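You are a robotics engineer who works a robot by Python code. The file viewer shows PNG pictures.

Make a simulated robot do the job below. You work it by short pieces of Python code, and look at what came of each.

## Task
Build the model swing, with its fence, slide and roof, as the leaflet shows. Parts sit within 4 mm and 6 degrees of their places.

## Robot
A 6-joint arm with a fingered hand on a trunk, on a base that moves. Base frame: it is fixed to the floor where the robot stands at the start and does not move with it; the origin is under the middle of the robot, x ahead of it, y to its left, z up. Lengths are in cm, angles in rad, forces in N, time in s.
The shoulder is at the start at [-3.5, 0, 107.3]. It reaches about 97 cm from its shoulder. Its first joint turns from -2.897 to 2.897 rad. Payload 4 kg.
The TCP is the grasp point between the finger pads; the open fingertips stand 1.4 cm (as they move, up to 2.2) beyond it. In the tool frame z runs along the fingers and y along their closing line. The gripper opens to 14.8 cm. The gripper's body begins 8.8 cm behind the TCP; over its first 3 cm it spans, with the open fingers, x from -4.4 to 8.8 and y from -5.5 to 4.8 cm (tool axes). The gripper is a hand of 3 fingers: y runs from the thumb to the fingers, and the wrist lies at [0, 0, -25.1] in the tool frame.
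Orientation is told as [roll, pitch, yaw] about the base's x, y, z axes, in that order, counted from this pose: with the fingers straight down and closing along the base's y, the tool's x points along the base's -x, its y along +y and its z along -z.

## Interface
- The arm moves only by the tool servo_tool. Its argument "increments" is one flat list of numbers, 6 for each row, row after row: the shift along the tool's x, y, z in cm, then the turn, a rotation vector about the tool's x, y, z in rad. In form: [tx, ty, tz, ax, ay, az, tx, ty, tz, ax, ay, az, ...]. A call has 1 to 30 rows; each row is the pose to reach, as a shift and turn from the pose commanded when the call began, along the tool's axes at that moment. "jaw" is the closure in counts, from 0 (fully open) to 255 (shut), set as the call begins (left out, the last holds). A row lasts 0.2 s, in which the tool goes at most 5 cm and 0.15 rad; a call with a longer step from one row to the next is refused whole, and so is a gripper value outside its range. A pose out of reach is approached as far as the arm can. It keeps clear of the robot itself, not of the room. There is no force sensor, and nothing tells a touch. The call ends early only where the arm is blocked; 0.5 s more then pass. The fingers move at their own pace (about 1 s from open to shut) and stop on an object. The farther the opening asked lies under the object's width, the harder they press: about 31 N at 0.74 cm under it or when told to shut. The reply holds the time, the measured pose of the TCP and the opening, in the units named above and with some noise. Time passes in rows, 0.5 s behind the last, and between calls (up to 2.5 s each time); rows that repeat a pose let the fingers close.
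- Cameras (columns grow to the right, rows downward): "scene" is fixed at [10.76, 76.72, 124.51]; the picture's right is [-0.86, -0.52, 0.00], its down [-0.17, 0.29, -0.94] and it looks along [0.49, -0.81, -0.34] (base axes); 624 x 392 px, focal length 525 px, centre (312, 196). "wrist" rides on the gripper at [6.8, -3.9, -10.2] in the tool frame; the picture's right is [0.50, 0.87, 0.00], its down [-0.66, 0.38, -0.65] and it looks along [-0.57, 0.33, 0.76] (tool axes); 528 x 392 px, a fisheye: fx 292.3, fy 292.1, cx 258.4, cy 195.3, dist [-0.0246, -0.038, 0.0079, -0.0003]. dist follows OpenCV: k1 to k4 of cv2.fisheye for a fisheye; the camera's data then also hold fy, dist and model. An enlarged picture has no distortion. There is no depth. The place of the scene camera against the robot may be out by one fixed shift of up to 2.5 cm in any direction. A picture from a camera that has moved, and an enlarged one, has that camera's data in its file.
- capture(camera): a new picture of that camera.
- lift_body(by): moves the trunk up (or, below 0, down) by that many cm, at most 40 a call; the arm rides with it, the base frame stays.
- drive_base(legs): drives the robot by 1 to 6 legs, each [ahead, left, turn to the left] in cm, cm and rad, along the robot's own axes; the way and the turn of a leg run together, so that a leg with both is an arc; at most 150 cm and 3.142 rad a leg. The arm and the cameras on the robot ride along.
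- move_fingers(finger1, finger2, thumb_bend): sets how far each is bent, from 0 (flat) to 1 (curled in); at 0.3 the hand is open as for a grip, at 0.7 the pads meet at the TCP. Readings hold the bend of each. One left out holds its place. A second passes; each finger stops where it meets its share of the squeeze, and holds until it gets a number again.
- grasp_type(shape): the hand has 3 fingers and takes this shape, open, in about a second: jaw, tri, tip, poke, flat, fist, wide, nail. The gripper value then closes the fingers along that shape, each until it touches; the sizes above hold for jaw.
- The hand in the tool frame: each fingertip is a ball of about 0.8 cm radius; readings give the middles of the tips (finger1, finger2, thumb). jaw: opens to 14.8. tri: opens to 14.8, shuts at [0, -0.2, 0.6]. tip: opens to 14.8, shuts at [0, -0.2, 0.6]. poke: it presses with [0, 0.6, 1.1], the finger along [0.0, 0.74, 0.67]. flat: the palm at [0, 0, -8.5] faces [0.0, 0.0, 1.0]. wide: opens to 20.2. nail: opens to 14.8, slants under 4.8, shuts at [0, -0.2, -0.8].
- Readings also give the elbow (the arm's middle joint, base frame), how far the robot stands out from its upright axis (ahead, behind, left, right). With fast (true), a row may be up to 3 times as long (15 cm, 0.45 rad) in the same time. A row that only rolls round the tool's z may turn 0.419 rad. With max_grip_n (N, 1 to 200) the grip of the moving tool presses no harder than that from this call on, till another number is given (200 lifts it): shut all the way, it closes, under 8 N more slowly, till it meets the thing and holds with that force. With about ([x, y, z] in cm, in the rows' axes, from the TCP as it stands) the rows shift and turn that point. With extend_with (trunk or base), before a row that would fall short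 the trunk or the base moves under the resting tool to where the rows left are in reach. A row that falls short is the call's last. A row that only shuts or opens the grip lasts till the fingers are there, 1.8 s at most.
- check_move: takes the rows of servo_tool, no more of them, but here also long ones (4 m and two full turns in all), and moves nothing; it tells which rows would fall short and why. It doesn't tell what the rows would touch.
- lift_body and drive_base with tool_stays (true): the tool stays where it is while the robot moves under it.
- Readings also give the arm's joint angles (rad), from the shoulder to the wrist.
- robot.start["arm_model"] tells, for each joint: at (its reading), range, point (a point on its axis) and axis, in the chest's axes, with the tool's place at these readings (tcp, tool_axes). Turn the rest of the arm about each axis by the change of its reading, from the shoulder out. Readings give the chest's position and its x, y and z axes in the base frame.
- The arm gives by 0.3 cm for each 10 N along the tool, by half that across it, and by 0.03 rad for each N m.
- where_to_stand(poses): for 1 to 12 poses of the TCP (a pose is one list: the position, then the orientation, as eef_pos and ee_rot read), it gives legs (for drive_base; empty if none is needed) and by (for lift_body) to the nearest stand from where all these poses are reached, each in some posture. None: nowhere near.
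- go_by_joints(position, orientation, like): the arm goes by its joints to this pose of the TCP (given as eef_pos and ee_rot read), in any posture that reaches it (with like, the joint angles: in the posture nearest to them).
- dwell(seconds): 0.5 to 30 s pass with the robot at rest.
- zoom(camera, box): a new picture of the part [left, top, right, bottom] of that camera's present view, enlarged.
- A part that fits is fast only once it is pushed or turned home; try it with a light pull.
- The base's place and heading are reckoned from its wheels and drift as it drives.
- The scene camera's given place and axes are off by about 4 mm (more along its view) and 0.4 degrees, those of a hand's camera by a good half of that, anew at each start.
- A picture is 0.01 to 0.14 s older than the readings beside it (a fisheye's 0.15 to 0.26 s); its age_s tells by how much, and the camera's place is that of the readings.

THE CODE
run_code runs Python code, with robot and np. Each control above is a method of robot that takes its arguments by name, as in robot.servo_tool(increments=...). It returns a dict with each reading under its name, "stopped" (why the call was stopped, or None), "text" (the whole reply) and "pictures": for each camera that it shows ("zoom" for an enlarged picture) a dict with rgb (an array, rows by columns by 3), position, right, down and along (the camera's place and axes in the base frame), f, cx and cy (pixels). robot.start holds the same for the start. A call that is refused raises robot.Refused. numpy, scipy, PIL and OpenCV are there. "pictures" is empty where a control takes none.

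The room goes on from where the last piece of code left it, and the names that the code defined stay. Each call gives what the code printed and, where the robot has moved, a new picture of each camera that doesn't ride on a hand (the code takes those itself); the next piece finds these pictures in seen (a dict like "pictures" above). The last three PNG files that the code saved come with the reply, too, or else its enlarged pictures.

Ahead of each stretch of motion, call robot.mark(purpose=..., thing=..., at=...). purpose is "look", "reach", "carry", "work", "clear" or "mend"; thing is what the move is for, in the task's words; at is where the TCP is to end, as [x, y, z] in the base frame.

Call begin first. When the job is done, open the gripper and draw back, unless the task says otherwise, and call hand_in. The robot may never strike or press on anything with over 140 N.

Request:
begin()

```text
The code runs in /workdir/runs/start0.
t: 0.0
eef_pos: [32.72, -25.23, 110.54]
ee_rot: [0.002, -0.001, -0.001]
width: 14.76
shape: jaw
bend: [0.3, 0.3, 0.3]
fingertips: [[7.11, 4.12, 0.62], [-7.11, 4.08, 0.56], [-0.02, -8.22, 0.61]]
joint angles: [0.682, 0.038, 0.0, 1.738, 0.112, 1.236, -2.283]
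elbow: [6.66, -3.29, 143.36]
trunk travel left (down, up): [-22.5, 9.1]
robot x, y, heading: [0.37, 0.11, 0.001]
stands out: [41.0, 30.2, 34.0, 34.2]
chest position: [-6.47, -0.13, 107.76]
chest axes: [[0.9857, 0.0, -0.1684], [0.0, 1.0, 0.0], [0.1684, 0.0, 0.9857]]
at 0 s; pictures: scene
```

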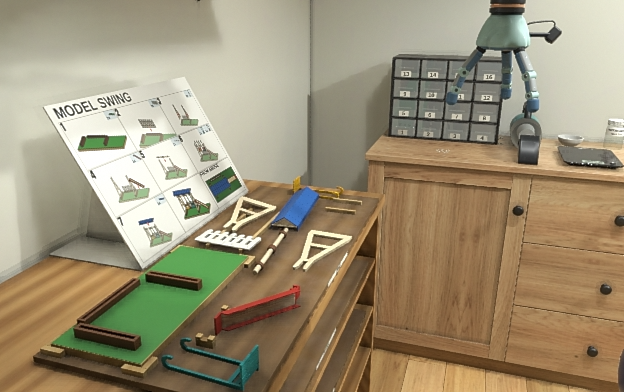

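```python
from PIL import Image
import cv2, json
print({k:v for k,v in robot.start.items() if k not in ('pictures','text')})
def save(p,name,scale=1):
    im=Image.fromarray(p['rgb'])
    if scale!=1: im=im.resize((int(im.width*scale),int(im.height*scale)),Image.LANCZOS)
    im.save(name)
def zoom(cam,box,name,scale=1):
    r=robot.zoom(camera=cam,box=box)
    p=r['pictures']['zoom']
    save(p,name,scale)
    return p
p=zoom('scene',[40,70,255,275],'z1.png',2)
print({k:v for k,v in p.items() if k!='rgb'},p['rgb'].shape)
p=zoom('scene',[30,230,310,392],'z2.png',2)
p=zoom('scene',[180,165,390,295],'z3.png',2)
```

```text
{'stopped': None, 't': 0.0, 'eef_pos': [32.72, -25.23, 110.54], 'ee_rot': [0.002, -0.001, -0.001], 'width': 14.76, 'shape': 'jaw', 'bend': [0.3, 0.3, 0.3], 'fingertips': [[7.11, 4.12, 0.62], [-7.11, 4.08, 0.56], [-0.02, -8.22, 0.61]], 'joint angles': [0.682, 0.038, 0.0, 1.738, 0.112, 1.236, -2.283], 'elbow': [6.66, -3.29, 143.36], 'trunk travel left (down, up)': [-22.5, 9.1], 'robot x, y, heading': [0.37, 0.11, 0.001], 'stands out': [41.0, 30.2, 34.0, 34.2], 'chest position': [-6.47, -0.13, 107.76], 'chest axes': [[0.9857, 0.0, -0.1684], [0.0, 1.0, 0.0], [0.1684, 0.0, 0.9857]], 'arm_model': {'at': [0.68225, 0.0377, 0.0, 1.7387, 0.1124, 1.23534, -2.28289], 'range': [[-2.86234, 2.86234], [-1.46608, 2.05949], [0.0, 0.0], [0.03491, 2.56563], [-2.86234, 2.86234], [-2.00713, 2.00713], [-3.00197, 3.00197]], 'point': [[3.0, 0.0, -16.75], [3.0, 0.0, 0.0], [3.33, -0.27, 11.22], [7.04, -3.29, 37.27], [16.05, -10.6, 38.74], [33.9, -25.11, 33.94], [35.08, -25.11, 27.04]], 'axis': [[0.0, 0.0, -1.0], [0.6306, 0.7761, 0.0], [0.0, 0.0, 0.0], [0.6306, 0.7761, 0.0], [0.7598, -0.6173, -0.2041], [0.6444, 0.7568, 0.1098], [0.1682, -0.0003, -0.9857]], 'slides': [False, False,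 False, False, False, False, False], 'tcp': [38.12, -25.12, 9.23], 'tool_axes': [[-0.9857, 0.0003, -0.1682], [0.0004, 1.0, -0.0002], [0.1682, -0.0003, -0.9857]]}}
{'position': array([ 10.76,  76.72, 124.51]), 'right': array([-0.8565, -0.5161,  0.    ]), 'down': array([-0.173 ,  0.2871, -0.9421]), 'along': array([ 0.4862, -0.807 , -0.3352]), 'f': 1003.1, 'cx': 596.6, 'cy': 240.9, 'age_s': 0.022} (392, 624, 3)
at 0 s; pictures: z1.png, z2.png, z3.png
```

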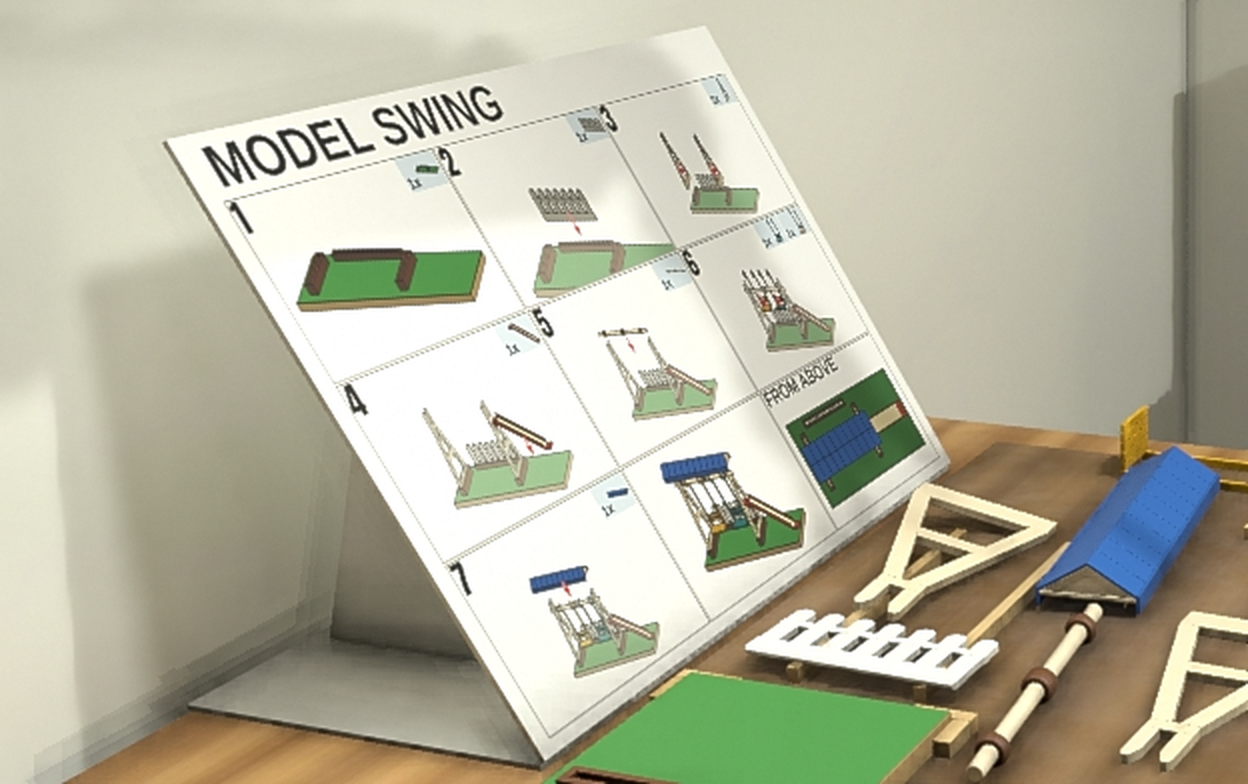

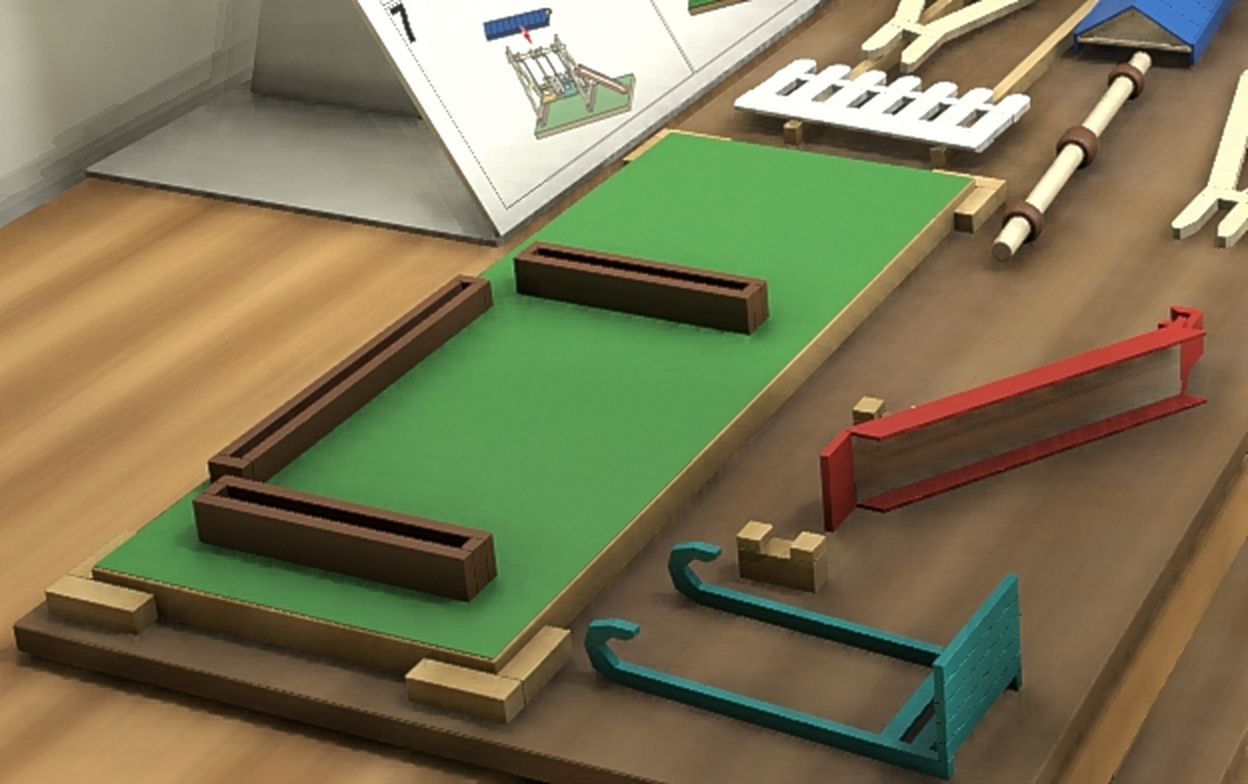

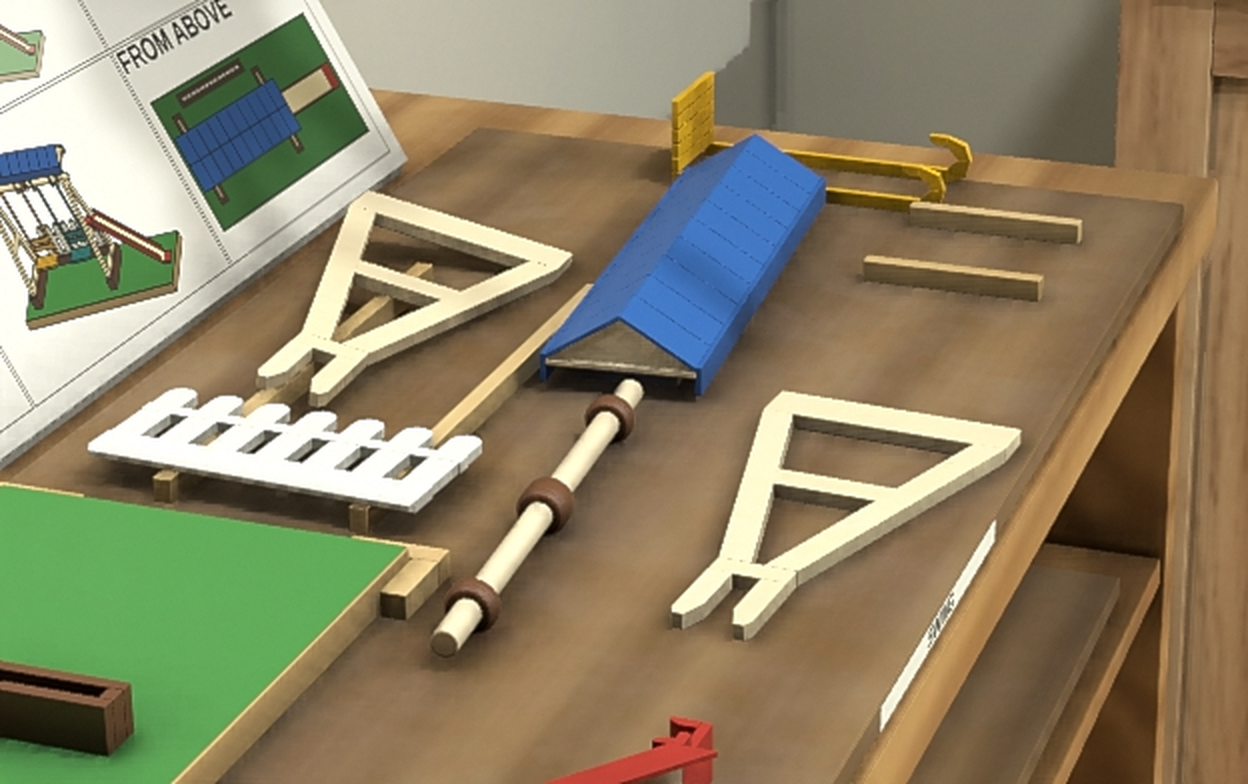

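```python
S0=robot.start['pictures']['scene']
print({k:v for k,v in S0.items() if k!='rgb'})
def mosaic(x0,y0,x1,y1,cam='scene',K=6,rep=1):
    # returns mosaic at K x scale with origin (x0,y0)
    W=624//K; H=392//K
    out=np.zeros(((y1-y0)*K,(x1-x0)*K,3),np.float32); wt=np.zeros(out.shape[:2],np.float32)
    xs=list(range(x0,x1-W,W-6))+[max(x1-W,0)]; ys=list(range(y0,y1-H,H-6))+[max(y1-H,0)]
    for y in ys:
      for x in xs:
       for _ in range(rep):
        p=robot.zoom(camera=cam,box=[x,y,x+W,y+H])['pictures']['zoom']
        s=p['f']/S0['f']
        # zoom pixel u' = (u-cx0)*s+cx ; mosaic pixel U=(u-x0)*K  (continuous coords w/ pixel corner origin)
        a=K/s
        tx=(S0['cx']-x0)*K-a*p['cx']; ty=(S0['cy']-y0)*K-a*p['cy']
        M=np.array([[a,0,tx+0.5*a-0.5],[0,a,ty+0.5*a-0.5]])
        im=cv2.warpAffine(p['rgb'].astype(np.float32),M,(out.shape[1],out.shape[0]),flags=cv2.INTER_LINEAR)
        m=np.zeros(p['rgb'].shape[:2],np.float32); m[3:-3,3:-3]=1
        m=cv2.warpAffine(m,M,(out.shape[1],out.shape[0]))
        out+=im*m[...,None]; wt+=m
    return (out/np.maximum(wt,1e-6)[...,None]).clip(0,255).astype(np.uint8)
import time
t=time.time()
ML=mosaic(36,70,256,280)
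print(time.time()-t,ML.shape)
Image.fromarray(ML).save('leaf.png')
```

```text
{'position': array([ 10.76,  76.72, 124.51]), 'right': array([-0.8565, -0.5161,  0.    ]), 'down': array([-0.173 ,  0.2871, -0.9421]), 'along': array([ 0.4862, -0.807 , -0.3352]), 'f': 524.6, 'cx': 312.0, 'cy': 196.0, 'age_s': 0.022}
13.705462455749512 (1260, 1320, 3)
at 0 s; pictures: leaf.png
```

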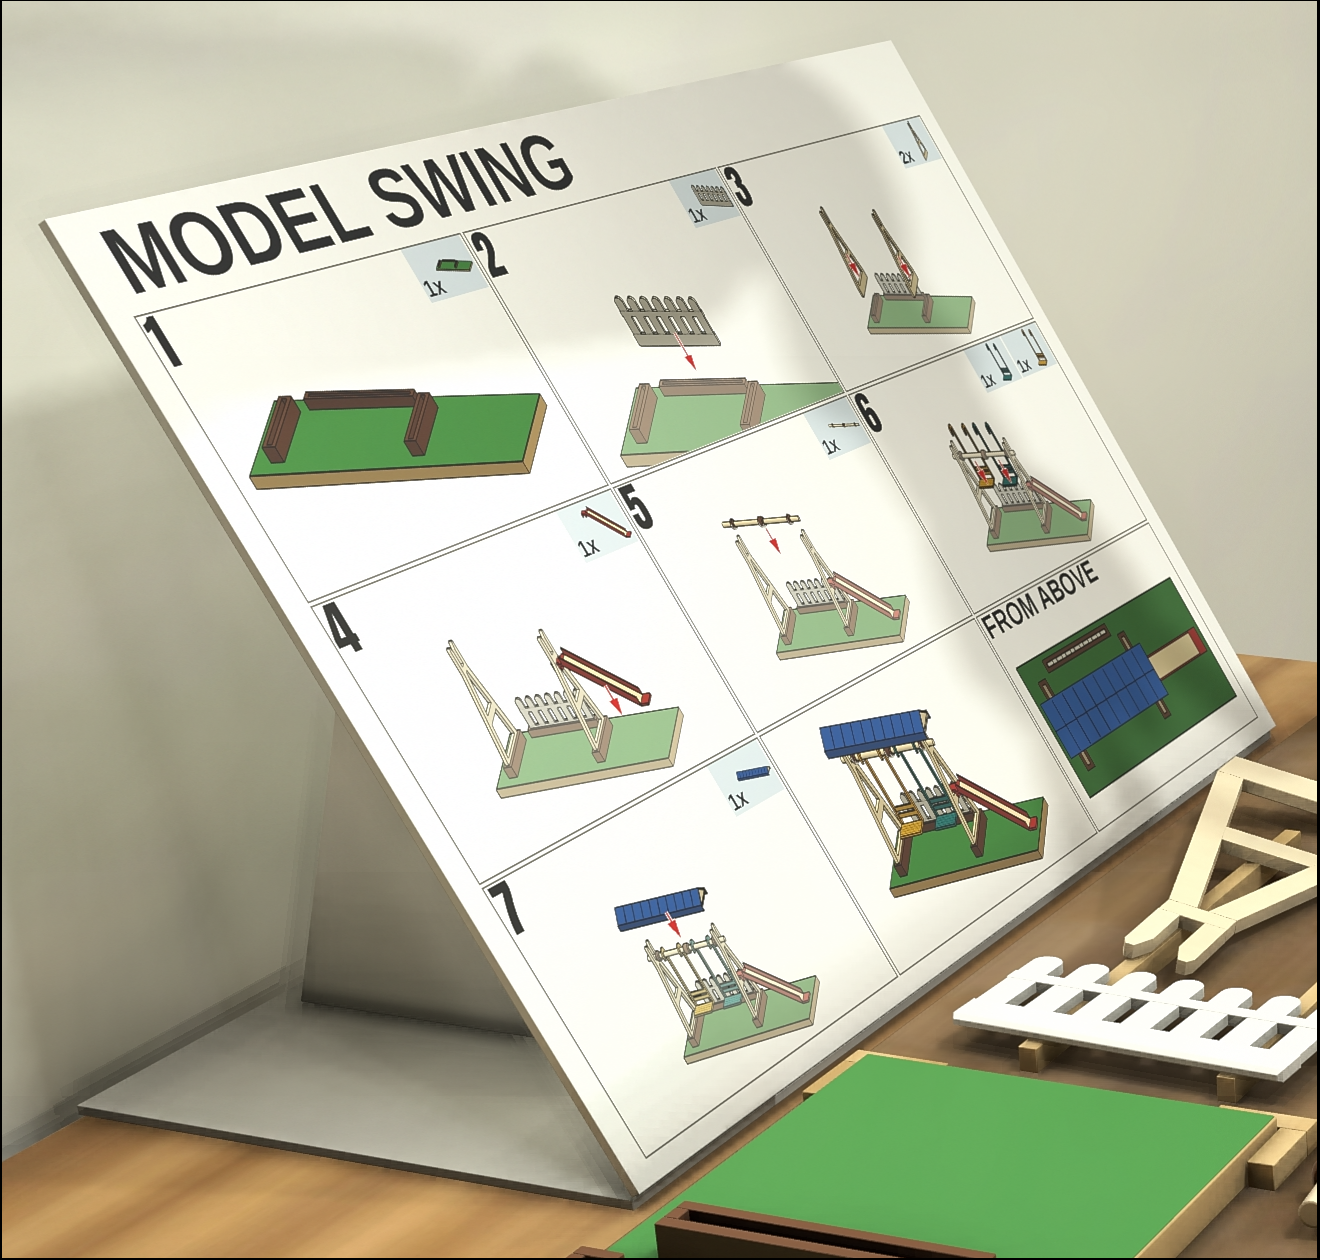

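```python
src=np.float32([[135,317],[920,116],[1257,716],[646,1157]])
# aspect via vanishing geometry
def ray(p,u,v): 
    d=p['along']+(u-p['cx'])/p['f']*p['right']+(v-p['cy'])/p['f']*p['down']; return d/np.linalg.norm(d)
R=[ray(S0,36+(u+.5)/6,70+(v+.5)/6) for u,v in src]
A=np.array([-R[1],R[2],-R[3]]).T
l=np.linalg.solve(A,-R[0]); P=[R[0],l[0]*R[1],l[1]*R[2],l[2]*R[3]]
w=np.linalg.norm(P[1]-P[0]);h=np.linalg.norm(P[3]-P[0]);print(w/h,(P[1]-P[0])/w,(P[3]-P[0])/h)
W=3000;H=int(W*h/w)
Hm=cv2.getPerspectiveTransform(src,np.float32([[0,0],[W,0],[W,H],[0,H]]))
LR=cv2.warpPerspective(ML,Hm,(W,H),flags=cv2.INTER_CUBIC)
Image.fromarray(LR[:H//3+10,W//3:]).save('a.png')
Image.fromarray(LR[H//3:2*H//3,:2*W//3]).save('b.png')
Image.fromarray(LR[2*H//3:,W//3:]).save('c.png')
```

```text
1.5398993189195311 [ 0.22839143 -0.9735589  -0.00451862] [-0.48328774 -0.11095734 -0.86840165]
at 0 s; pictures: a.png, b.png, c.png
```

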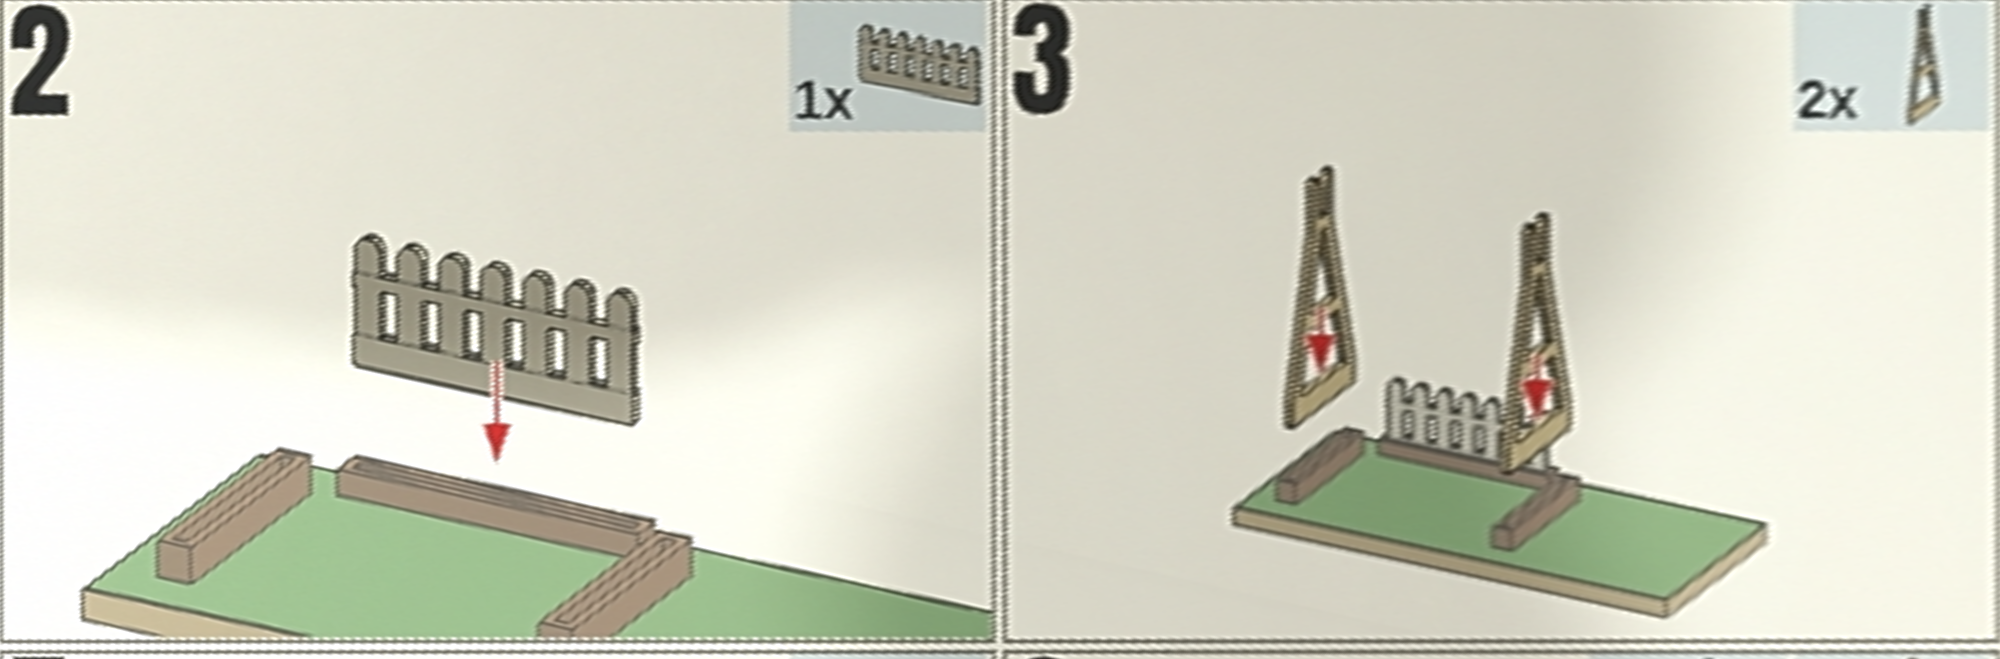

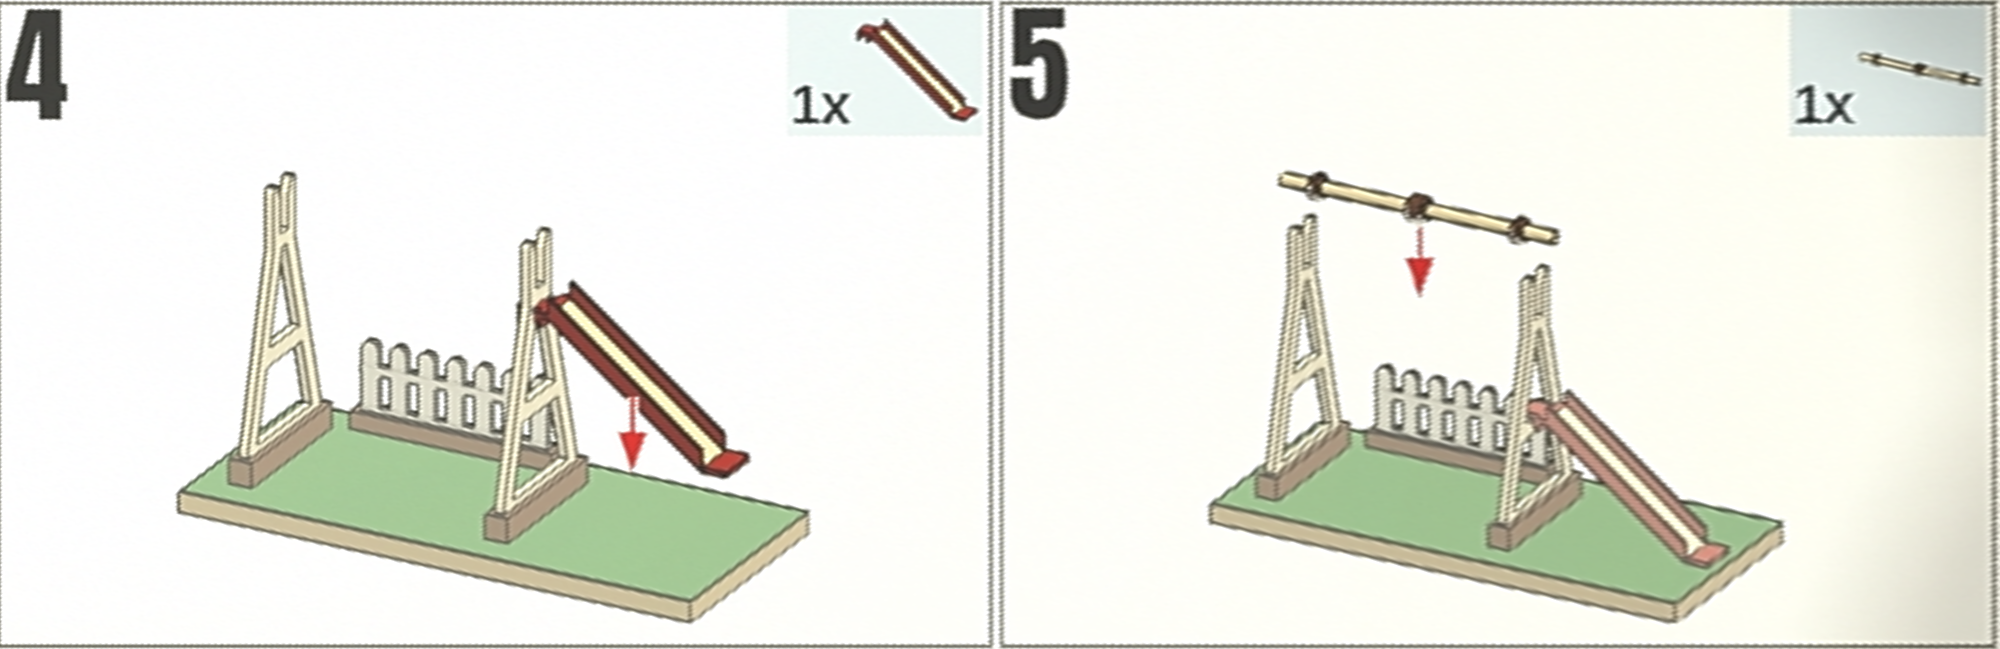

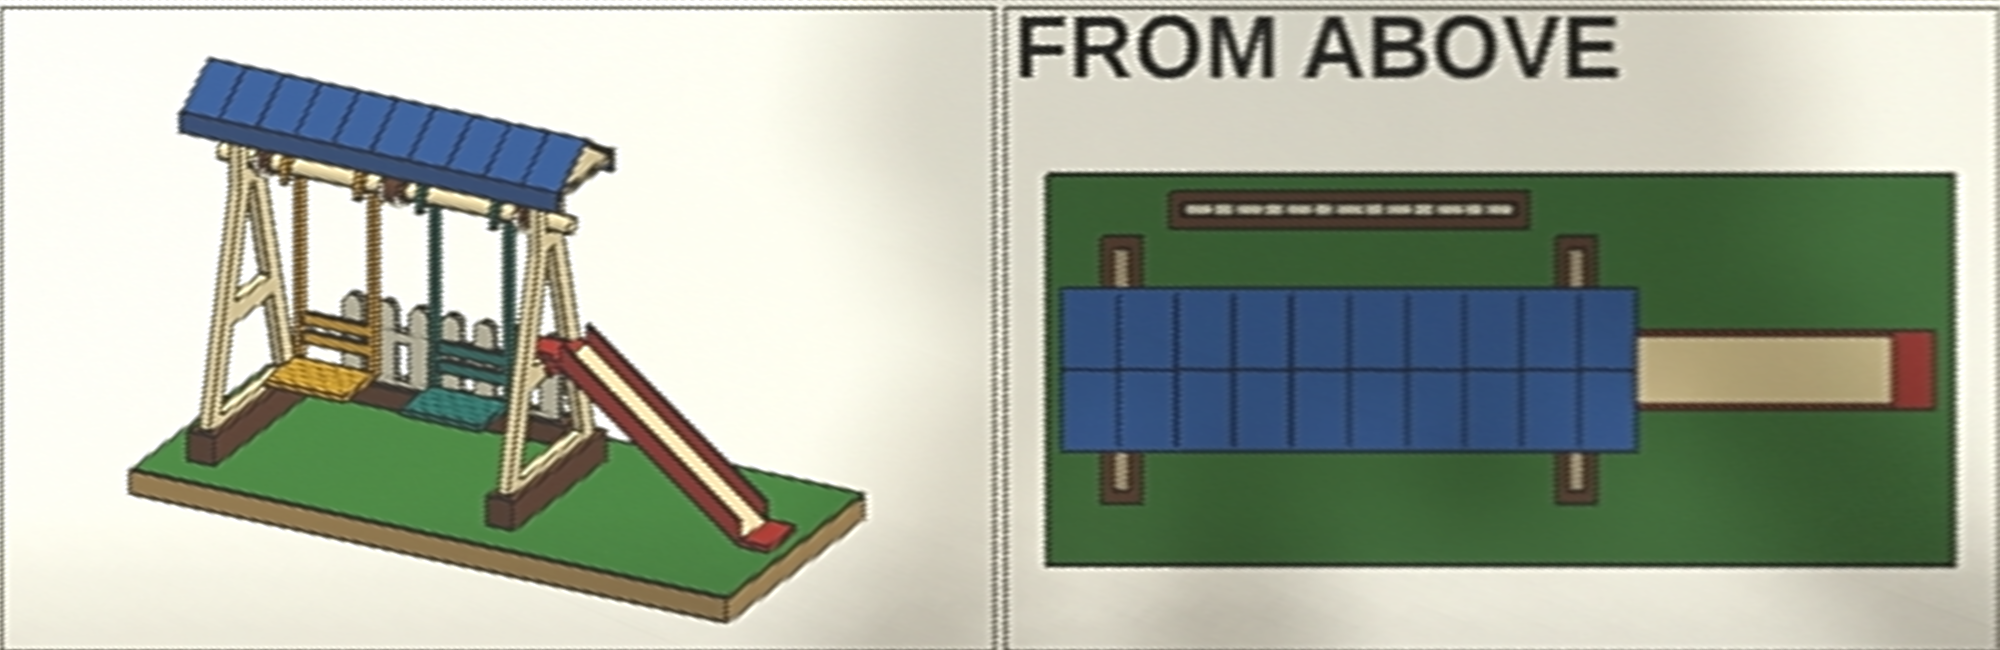

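```python
a=np.concatenate([LR[H//3:2*H//3,2*W//3:][:640],LR[2*H//3:,:W//3][:640]],1)
Image.fromarray(a).save('a.png')
MP=mosaic(24,165,394,392)
Image.fromarray(MP[400:,:1560]).save('b.png')
Image.fromarray(MP[:800,950:]).save('c.png')
```

```text
at 0 s; pictures: a.png, b.png, c.png
```

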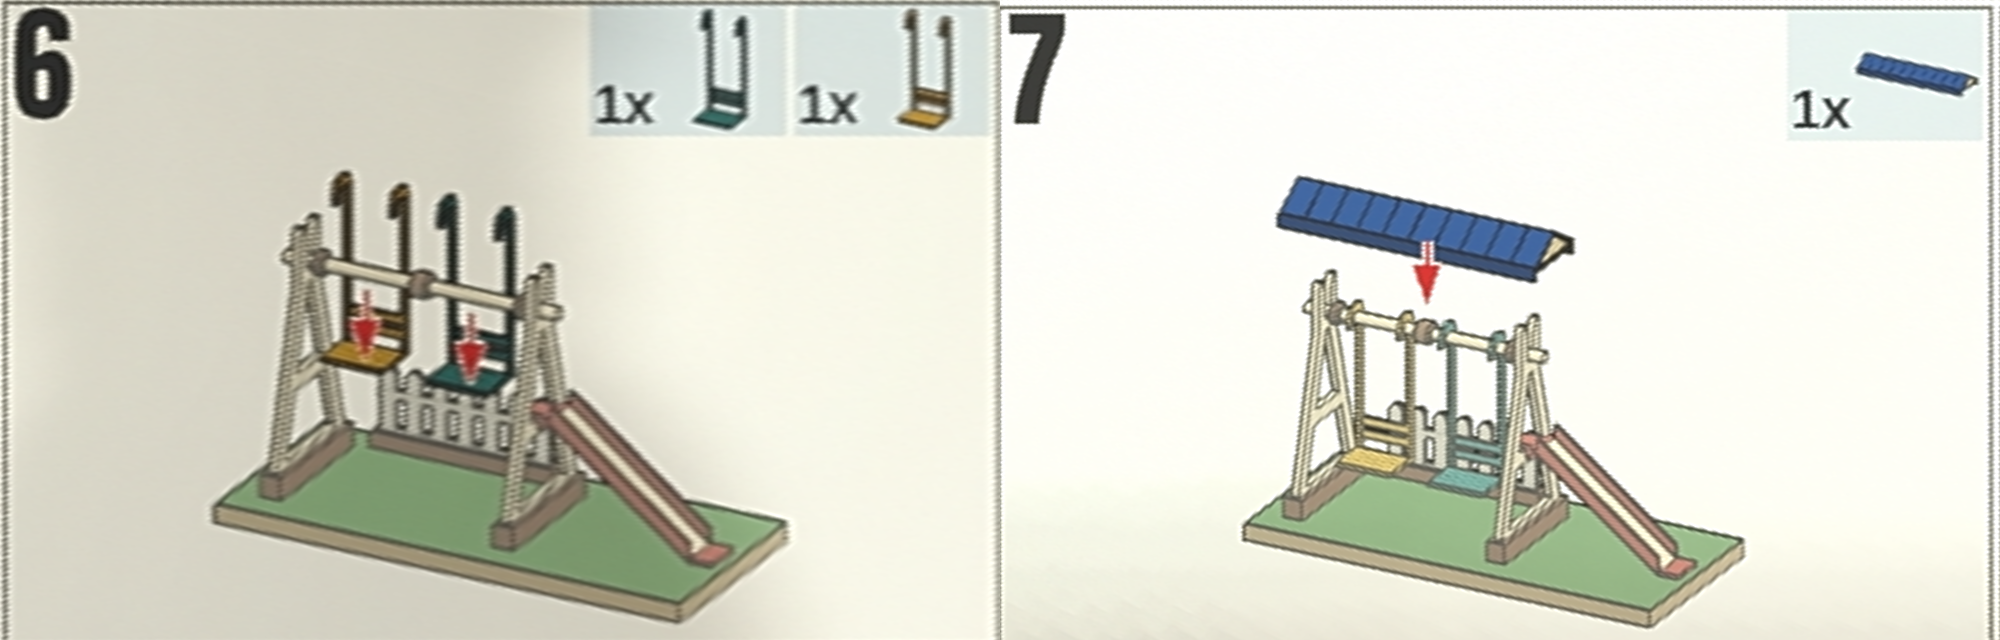

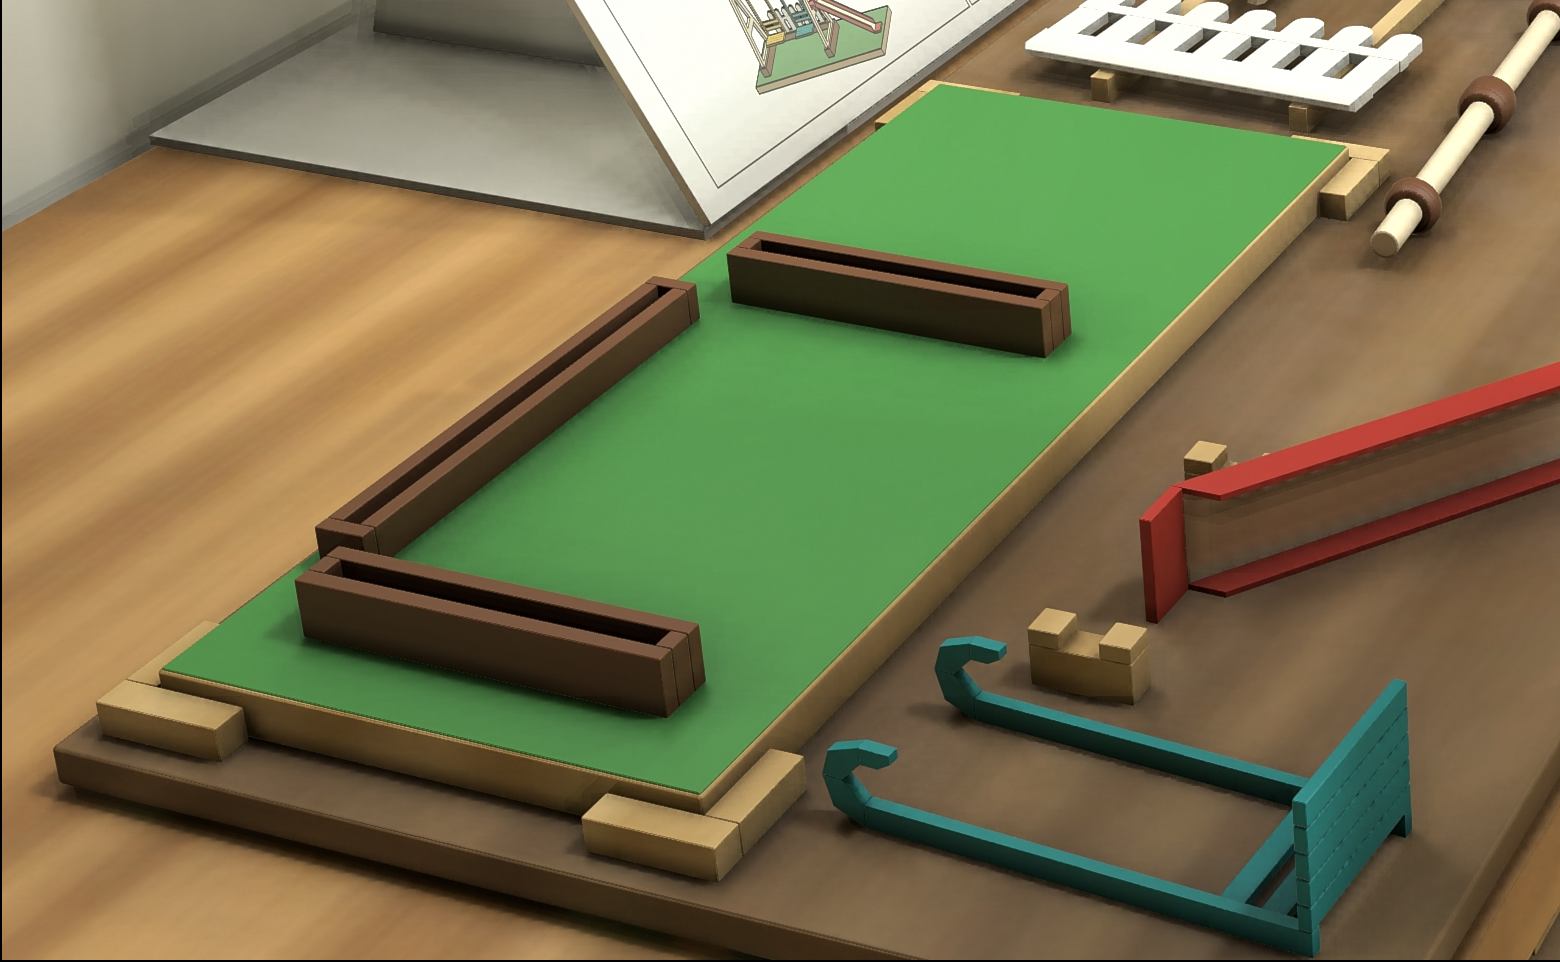

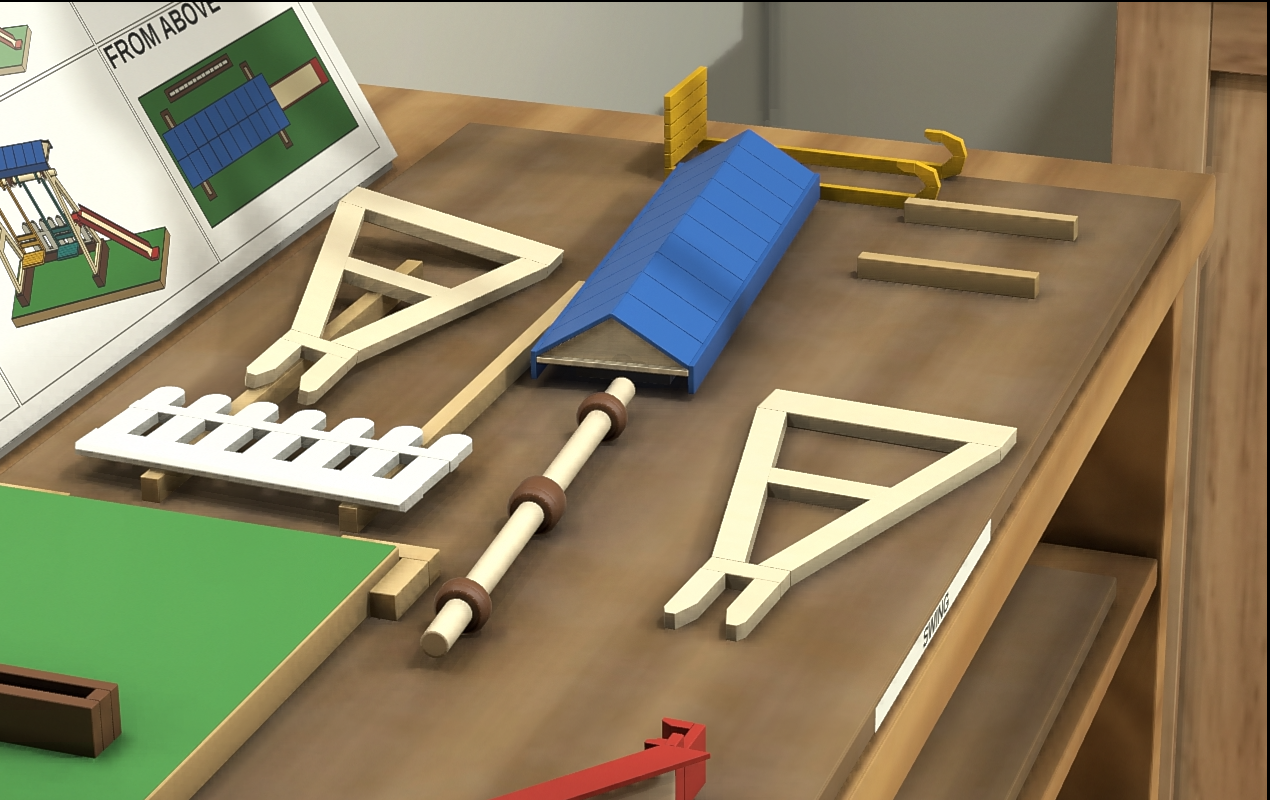

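```python
r=robot.capture(camera='wrist'); W0=r['pictures']['wrist']
print({k:v for k,v in W0.items() if k!='rgb'})
save(W0,'a.png',2.5)
print(r['text'])
Image.fromarray(MP[620:1100,1450:1850]).resize((1200,1440),Image.LANCZOS).save('b.png')
```

```text
{'position': array([ 25.8 , -29.17, 120.58]), 'right': array([-0.4994,  0.8663, -0.    ]), 'down': array([0.6554, 0.3778, 0.654 ]), 'along': array([ 0.5666,  0.3266, -0.7565]), 'f': 292.3, 'cx': 258.4, 'cy': 195.3, 'fy': 292.1, 'dist': array([-0.0246, -0.038 ,  0.0079, -0.0003]), 'model': 'fisheye', 'age_s': 0.212}
taken
at 0 s; pictures: a.png, b.png
```

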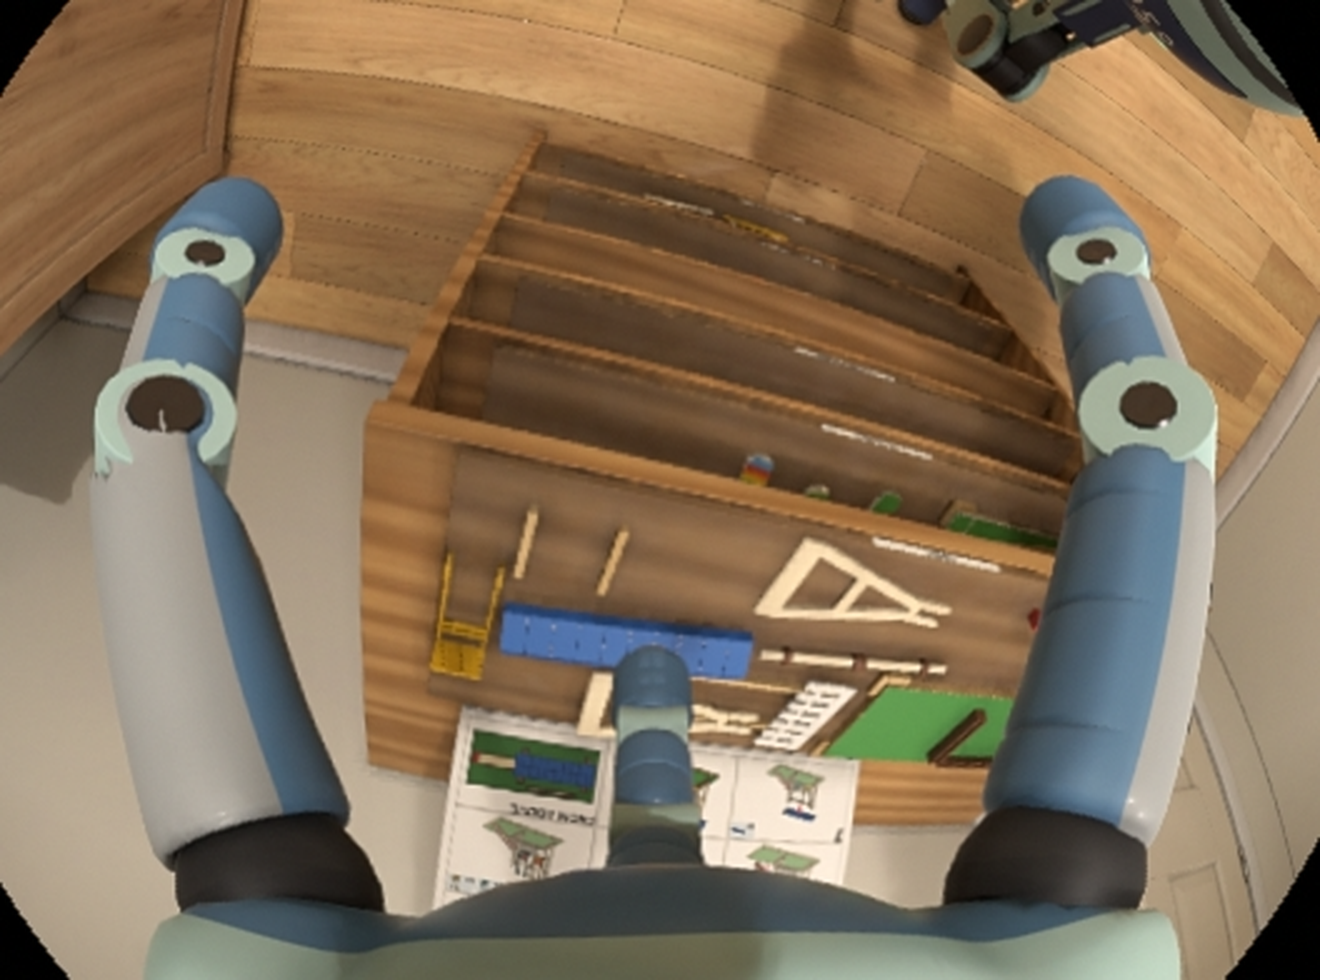

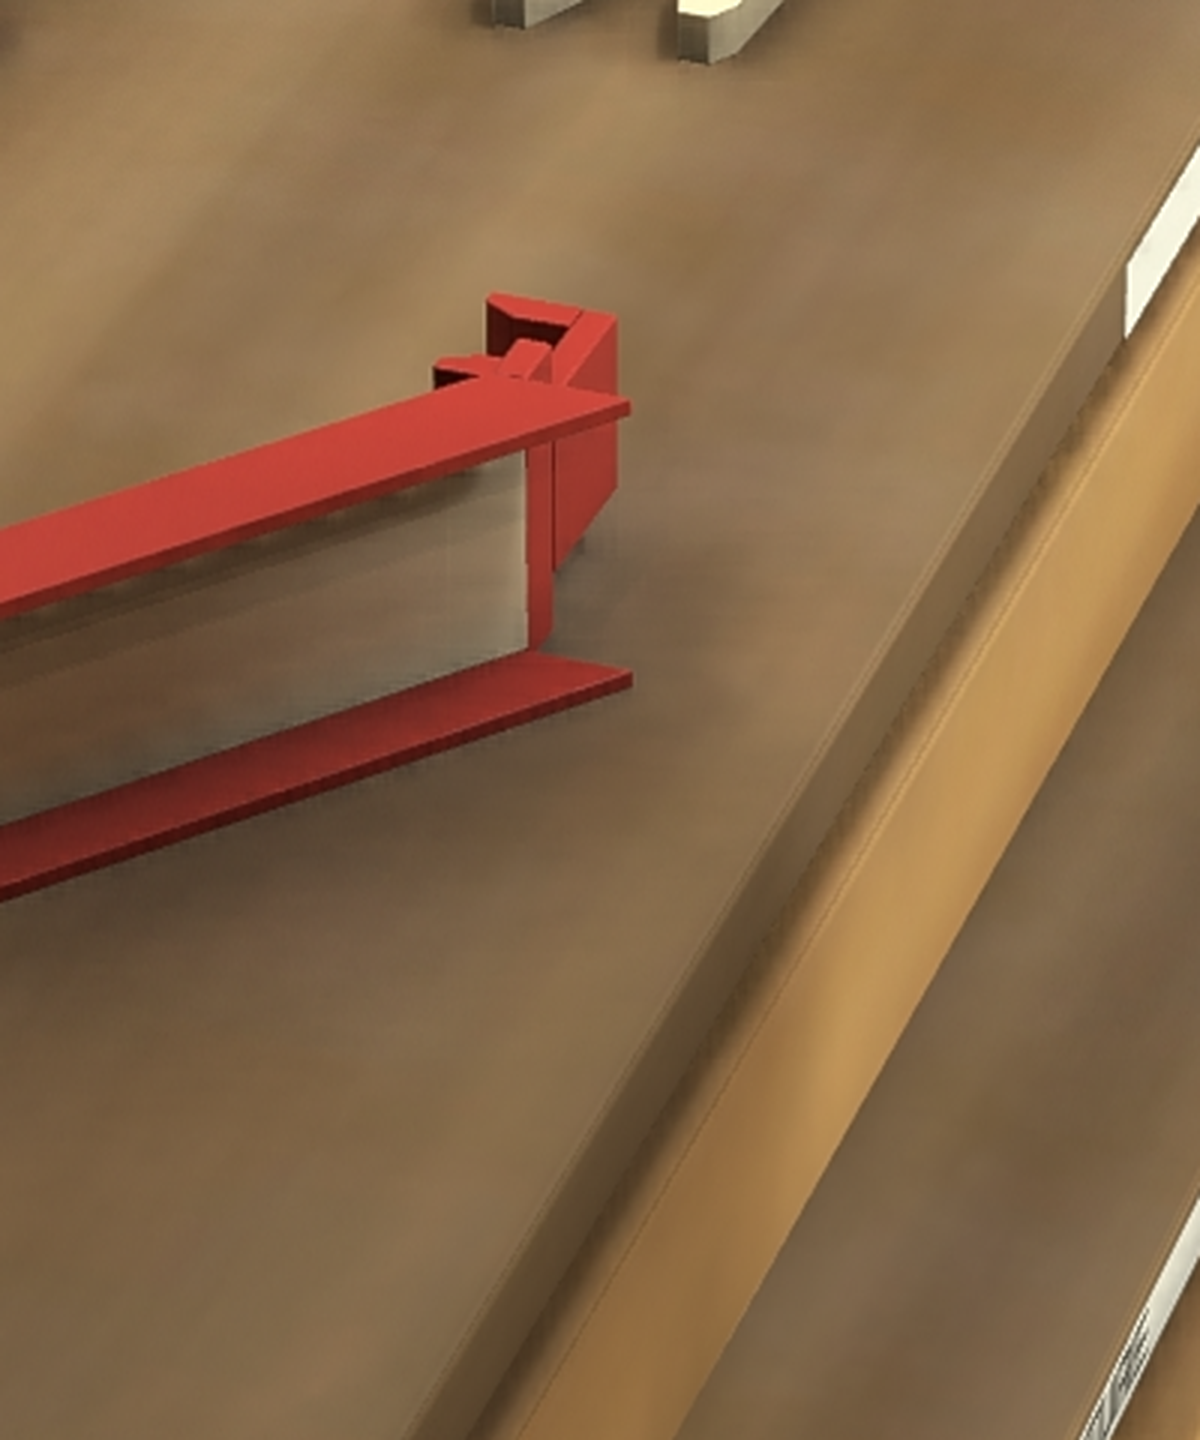

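```python
Wa=zoom('wrist',[280,200,420,310],'a.png',2.5)
print({k:v for k,v in Wa.items() if k!='rgb'},Wa['rgb'].shape)
Wb=zoom('wrist',[160,180,300,290],'b.png',2.5)
print({k:v for k,v in Wb.items() if k!='rgb'})
```

```text
{'position': array([ 25.8 , -29.17, 120.58]), 'right': array([-0.4994,  0.8663, -0.    ]), 'down': array([0.6554, 0.3778, 0.654 ]), 'along': array([ 0.5666,  0.3266, -0.7565]), 'f': 878.7, 'cx': -65.4, 'cy': 45.9, 'age_s': 0.212} (528, 528, 3)
{'position': array([ 25.8 , -29.17, 120.58]), 'right': array([-0.4994,  0.8663, -0.    ]), 'down': array([0.6554, 0.3778, 0.654 ]), 'along': array([ 0.5666,  0.3266, -0.7565]), 'f': 1024.0, 'cx': 375.0, 'cy': 111.0, 'age_s': 0.212}
at 0 s; pictures: a.png, b.png
```

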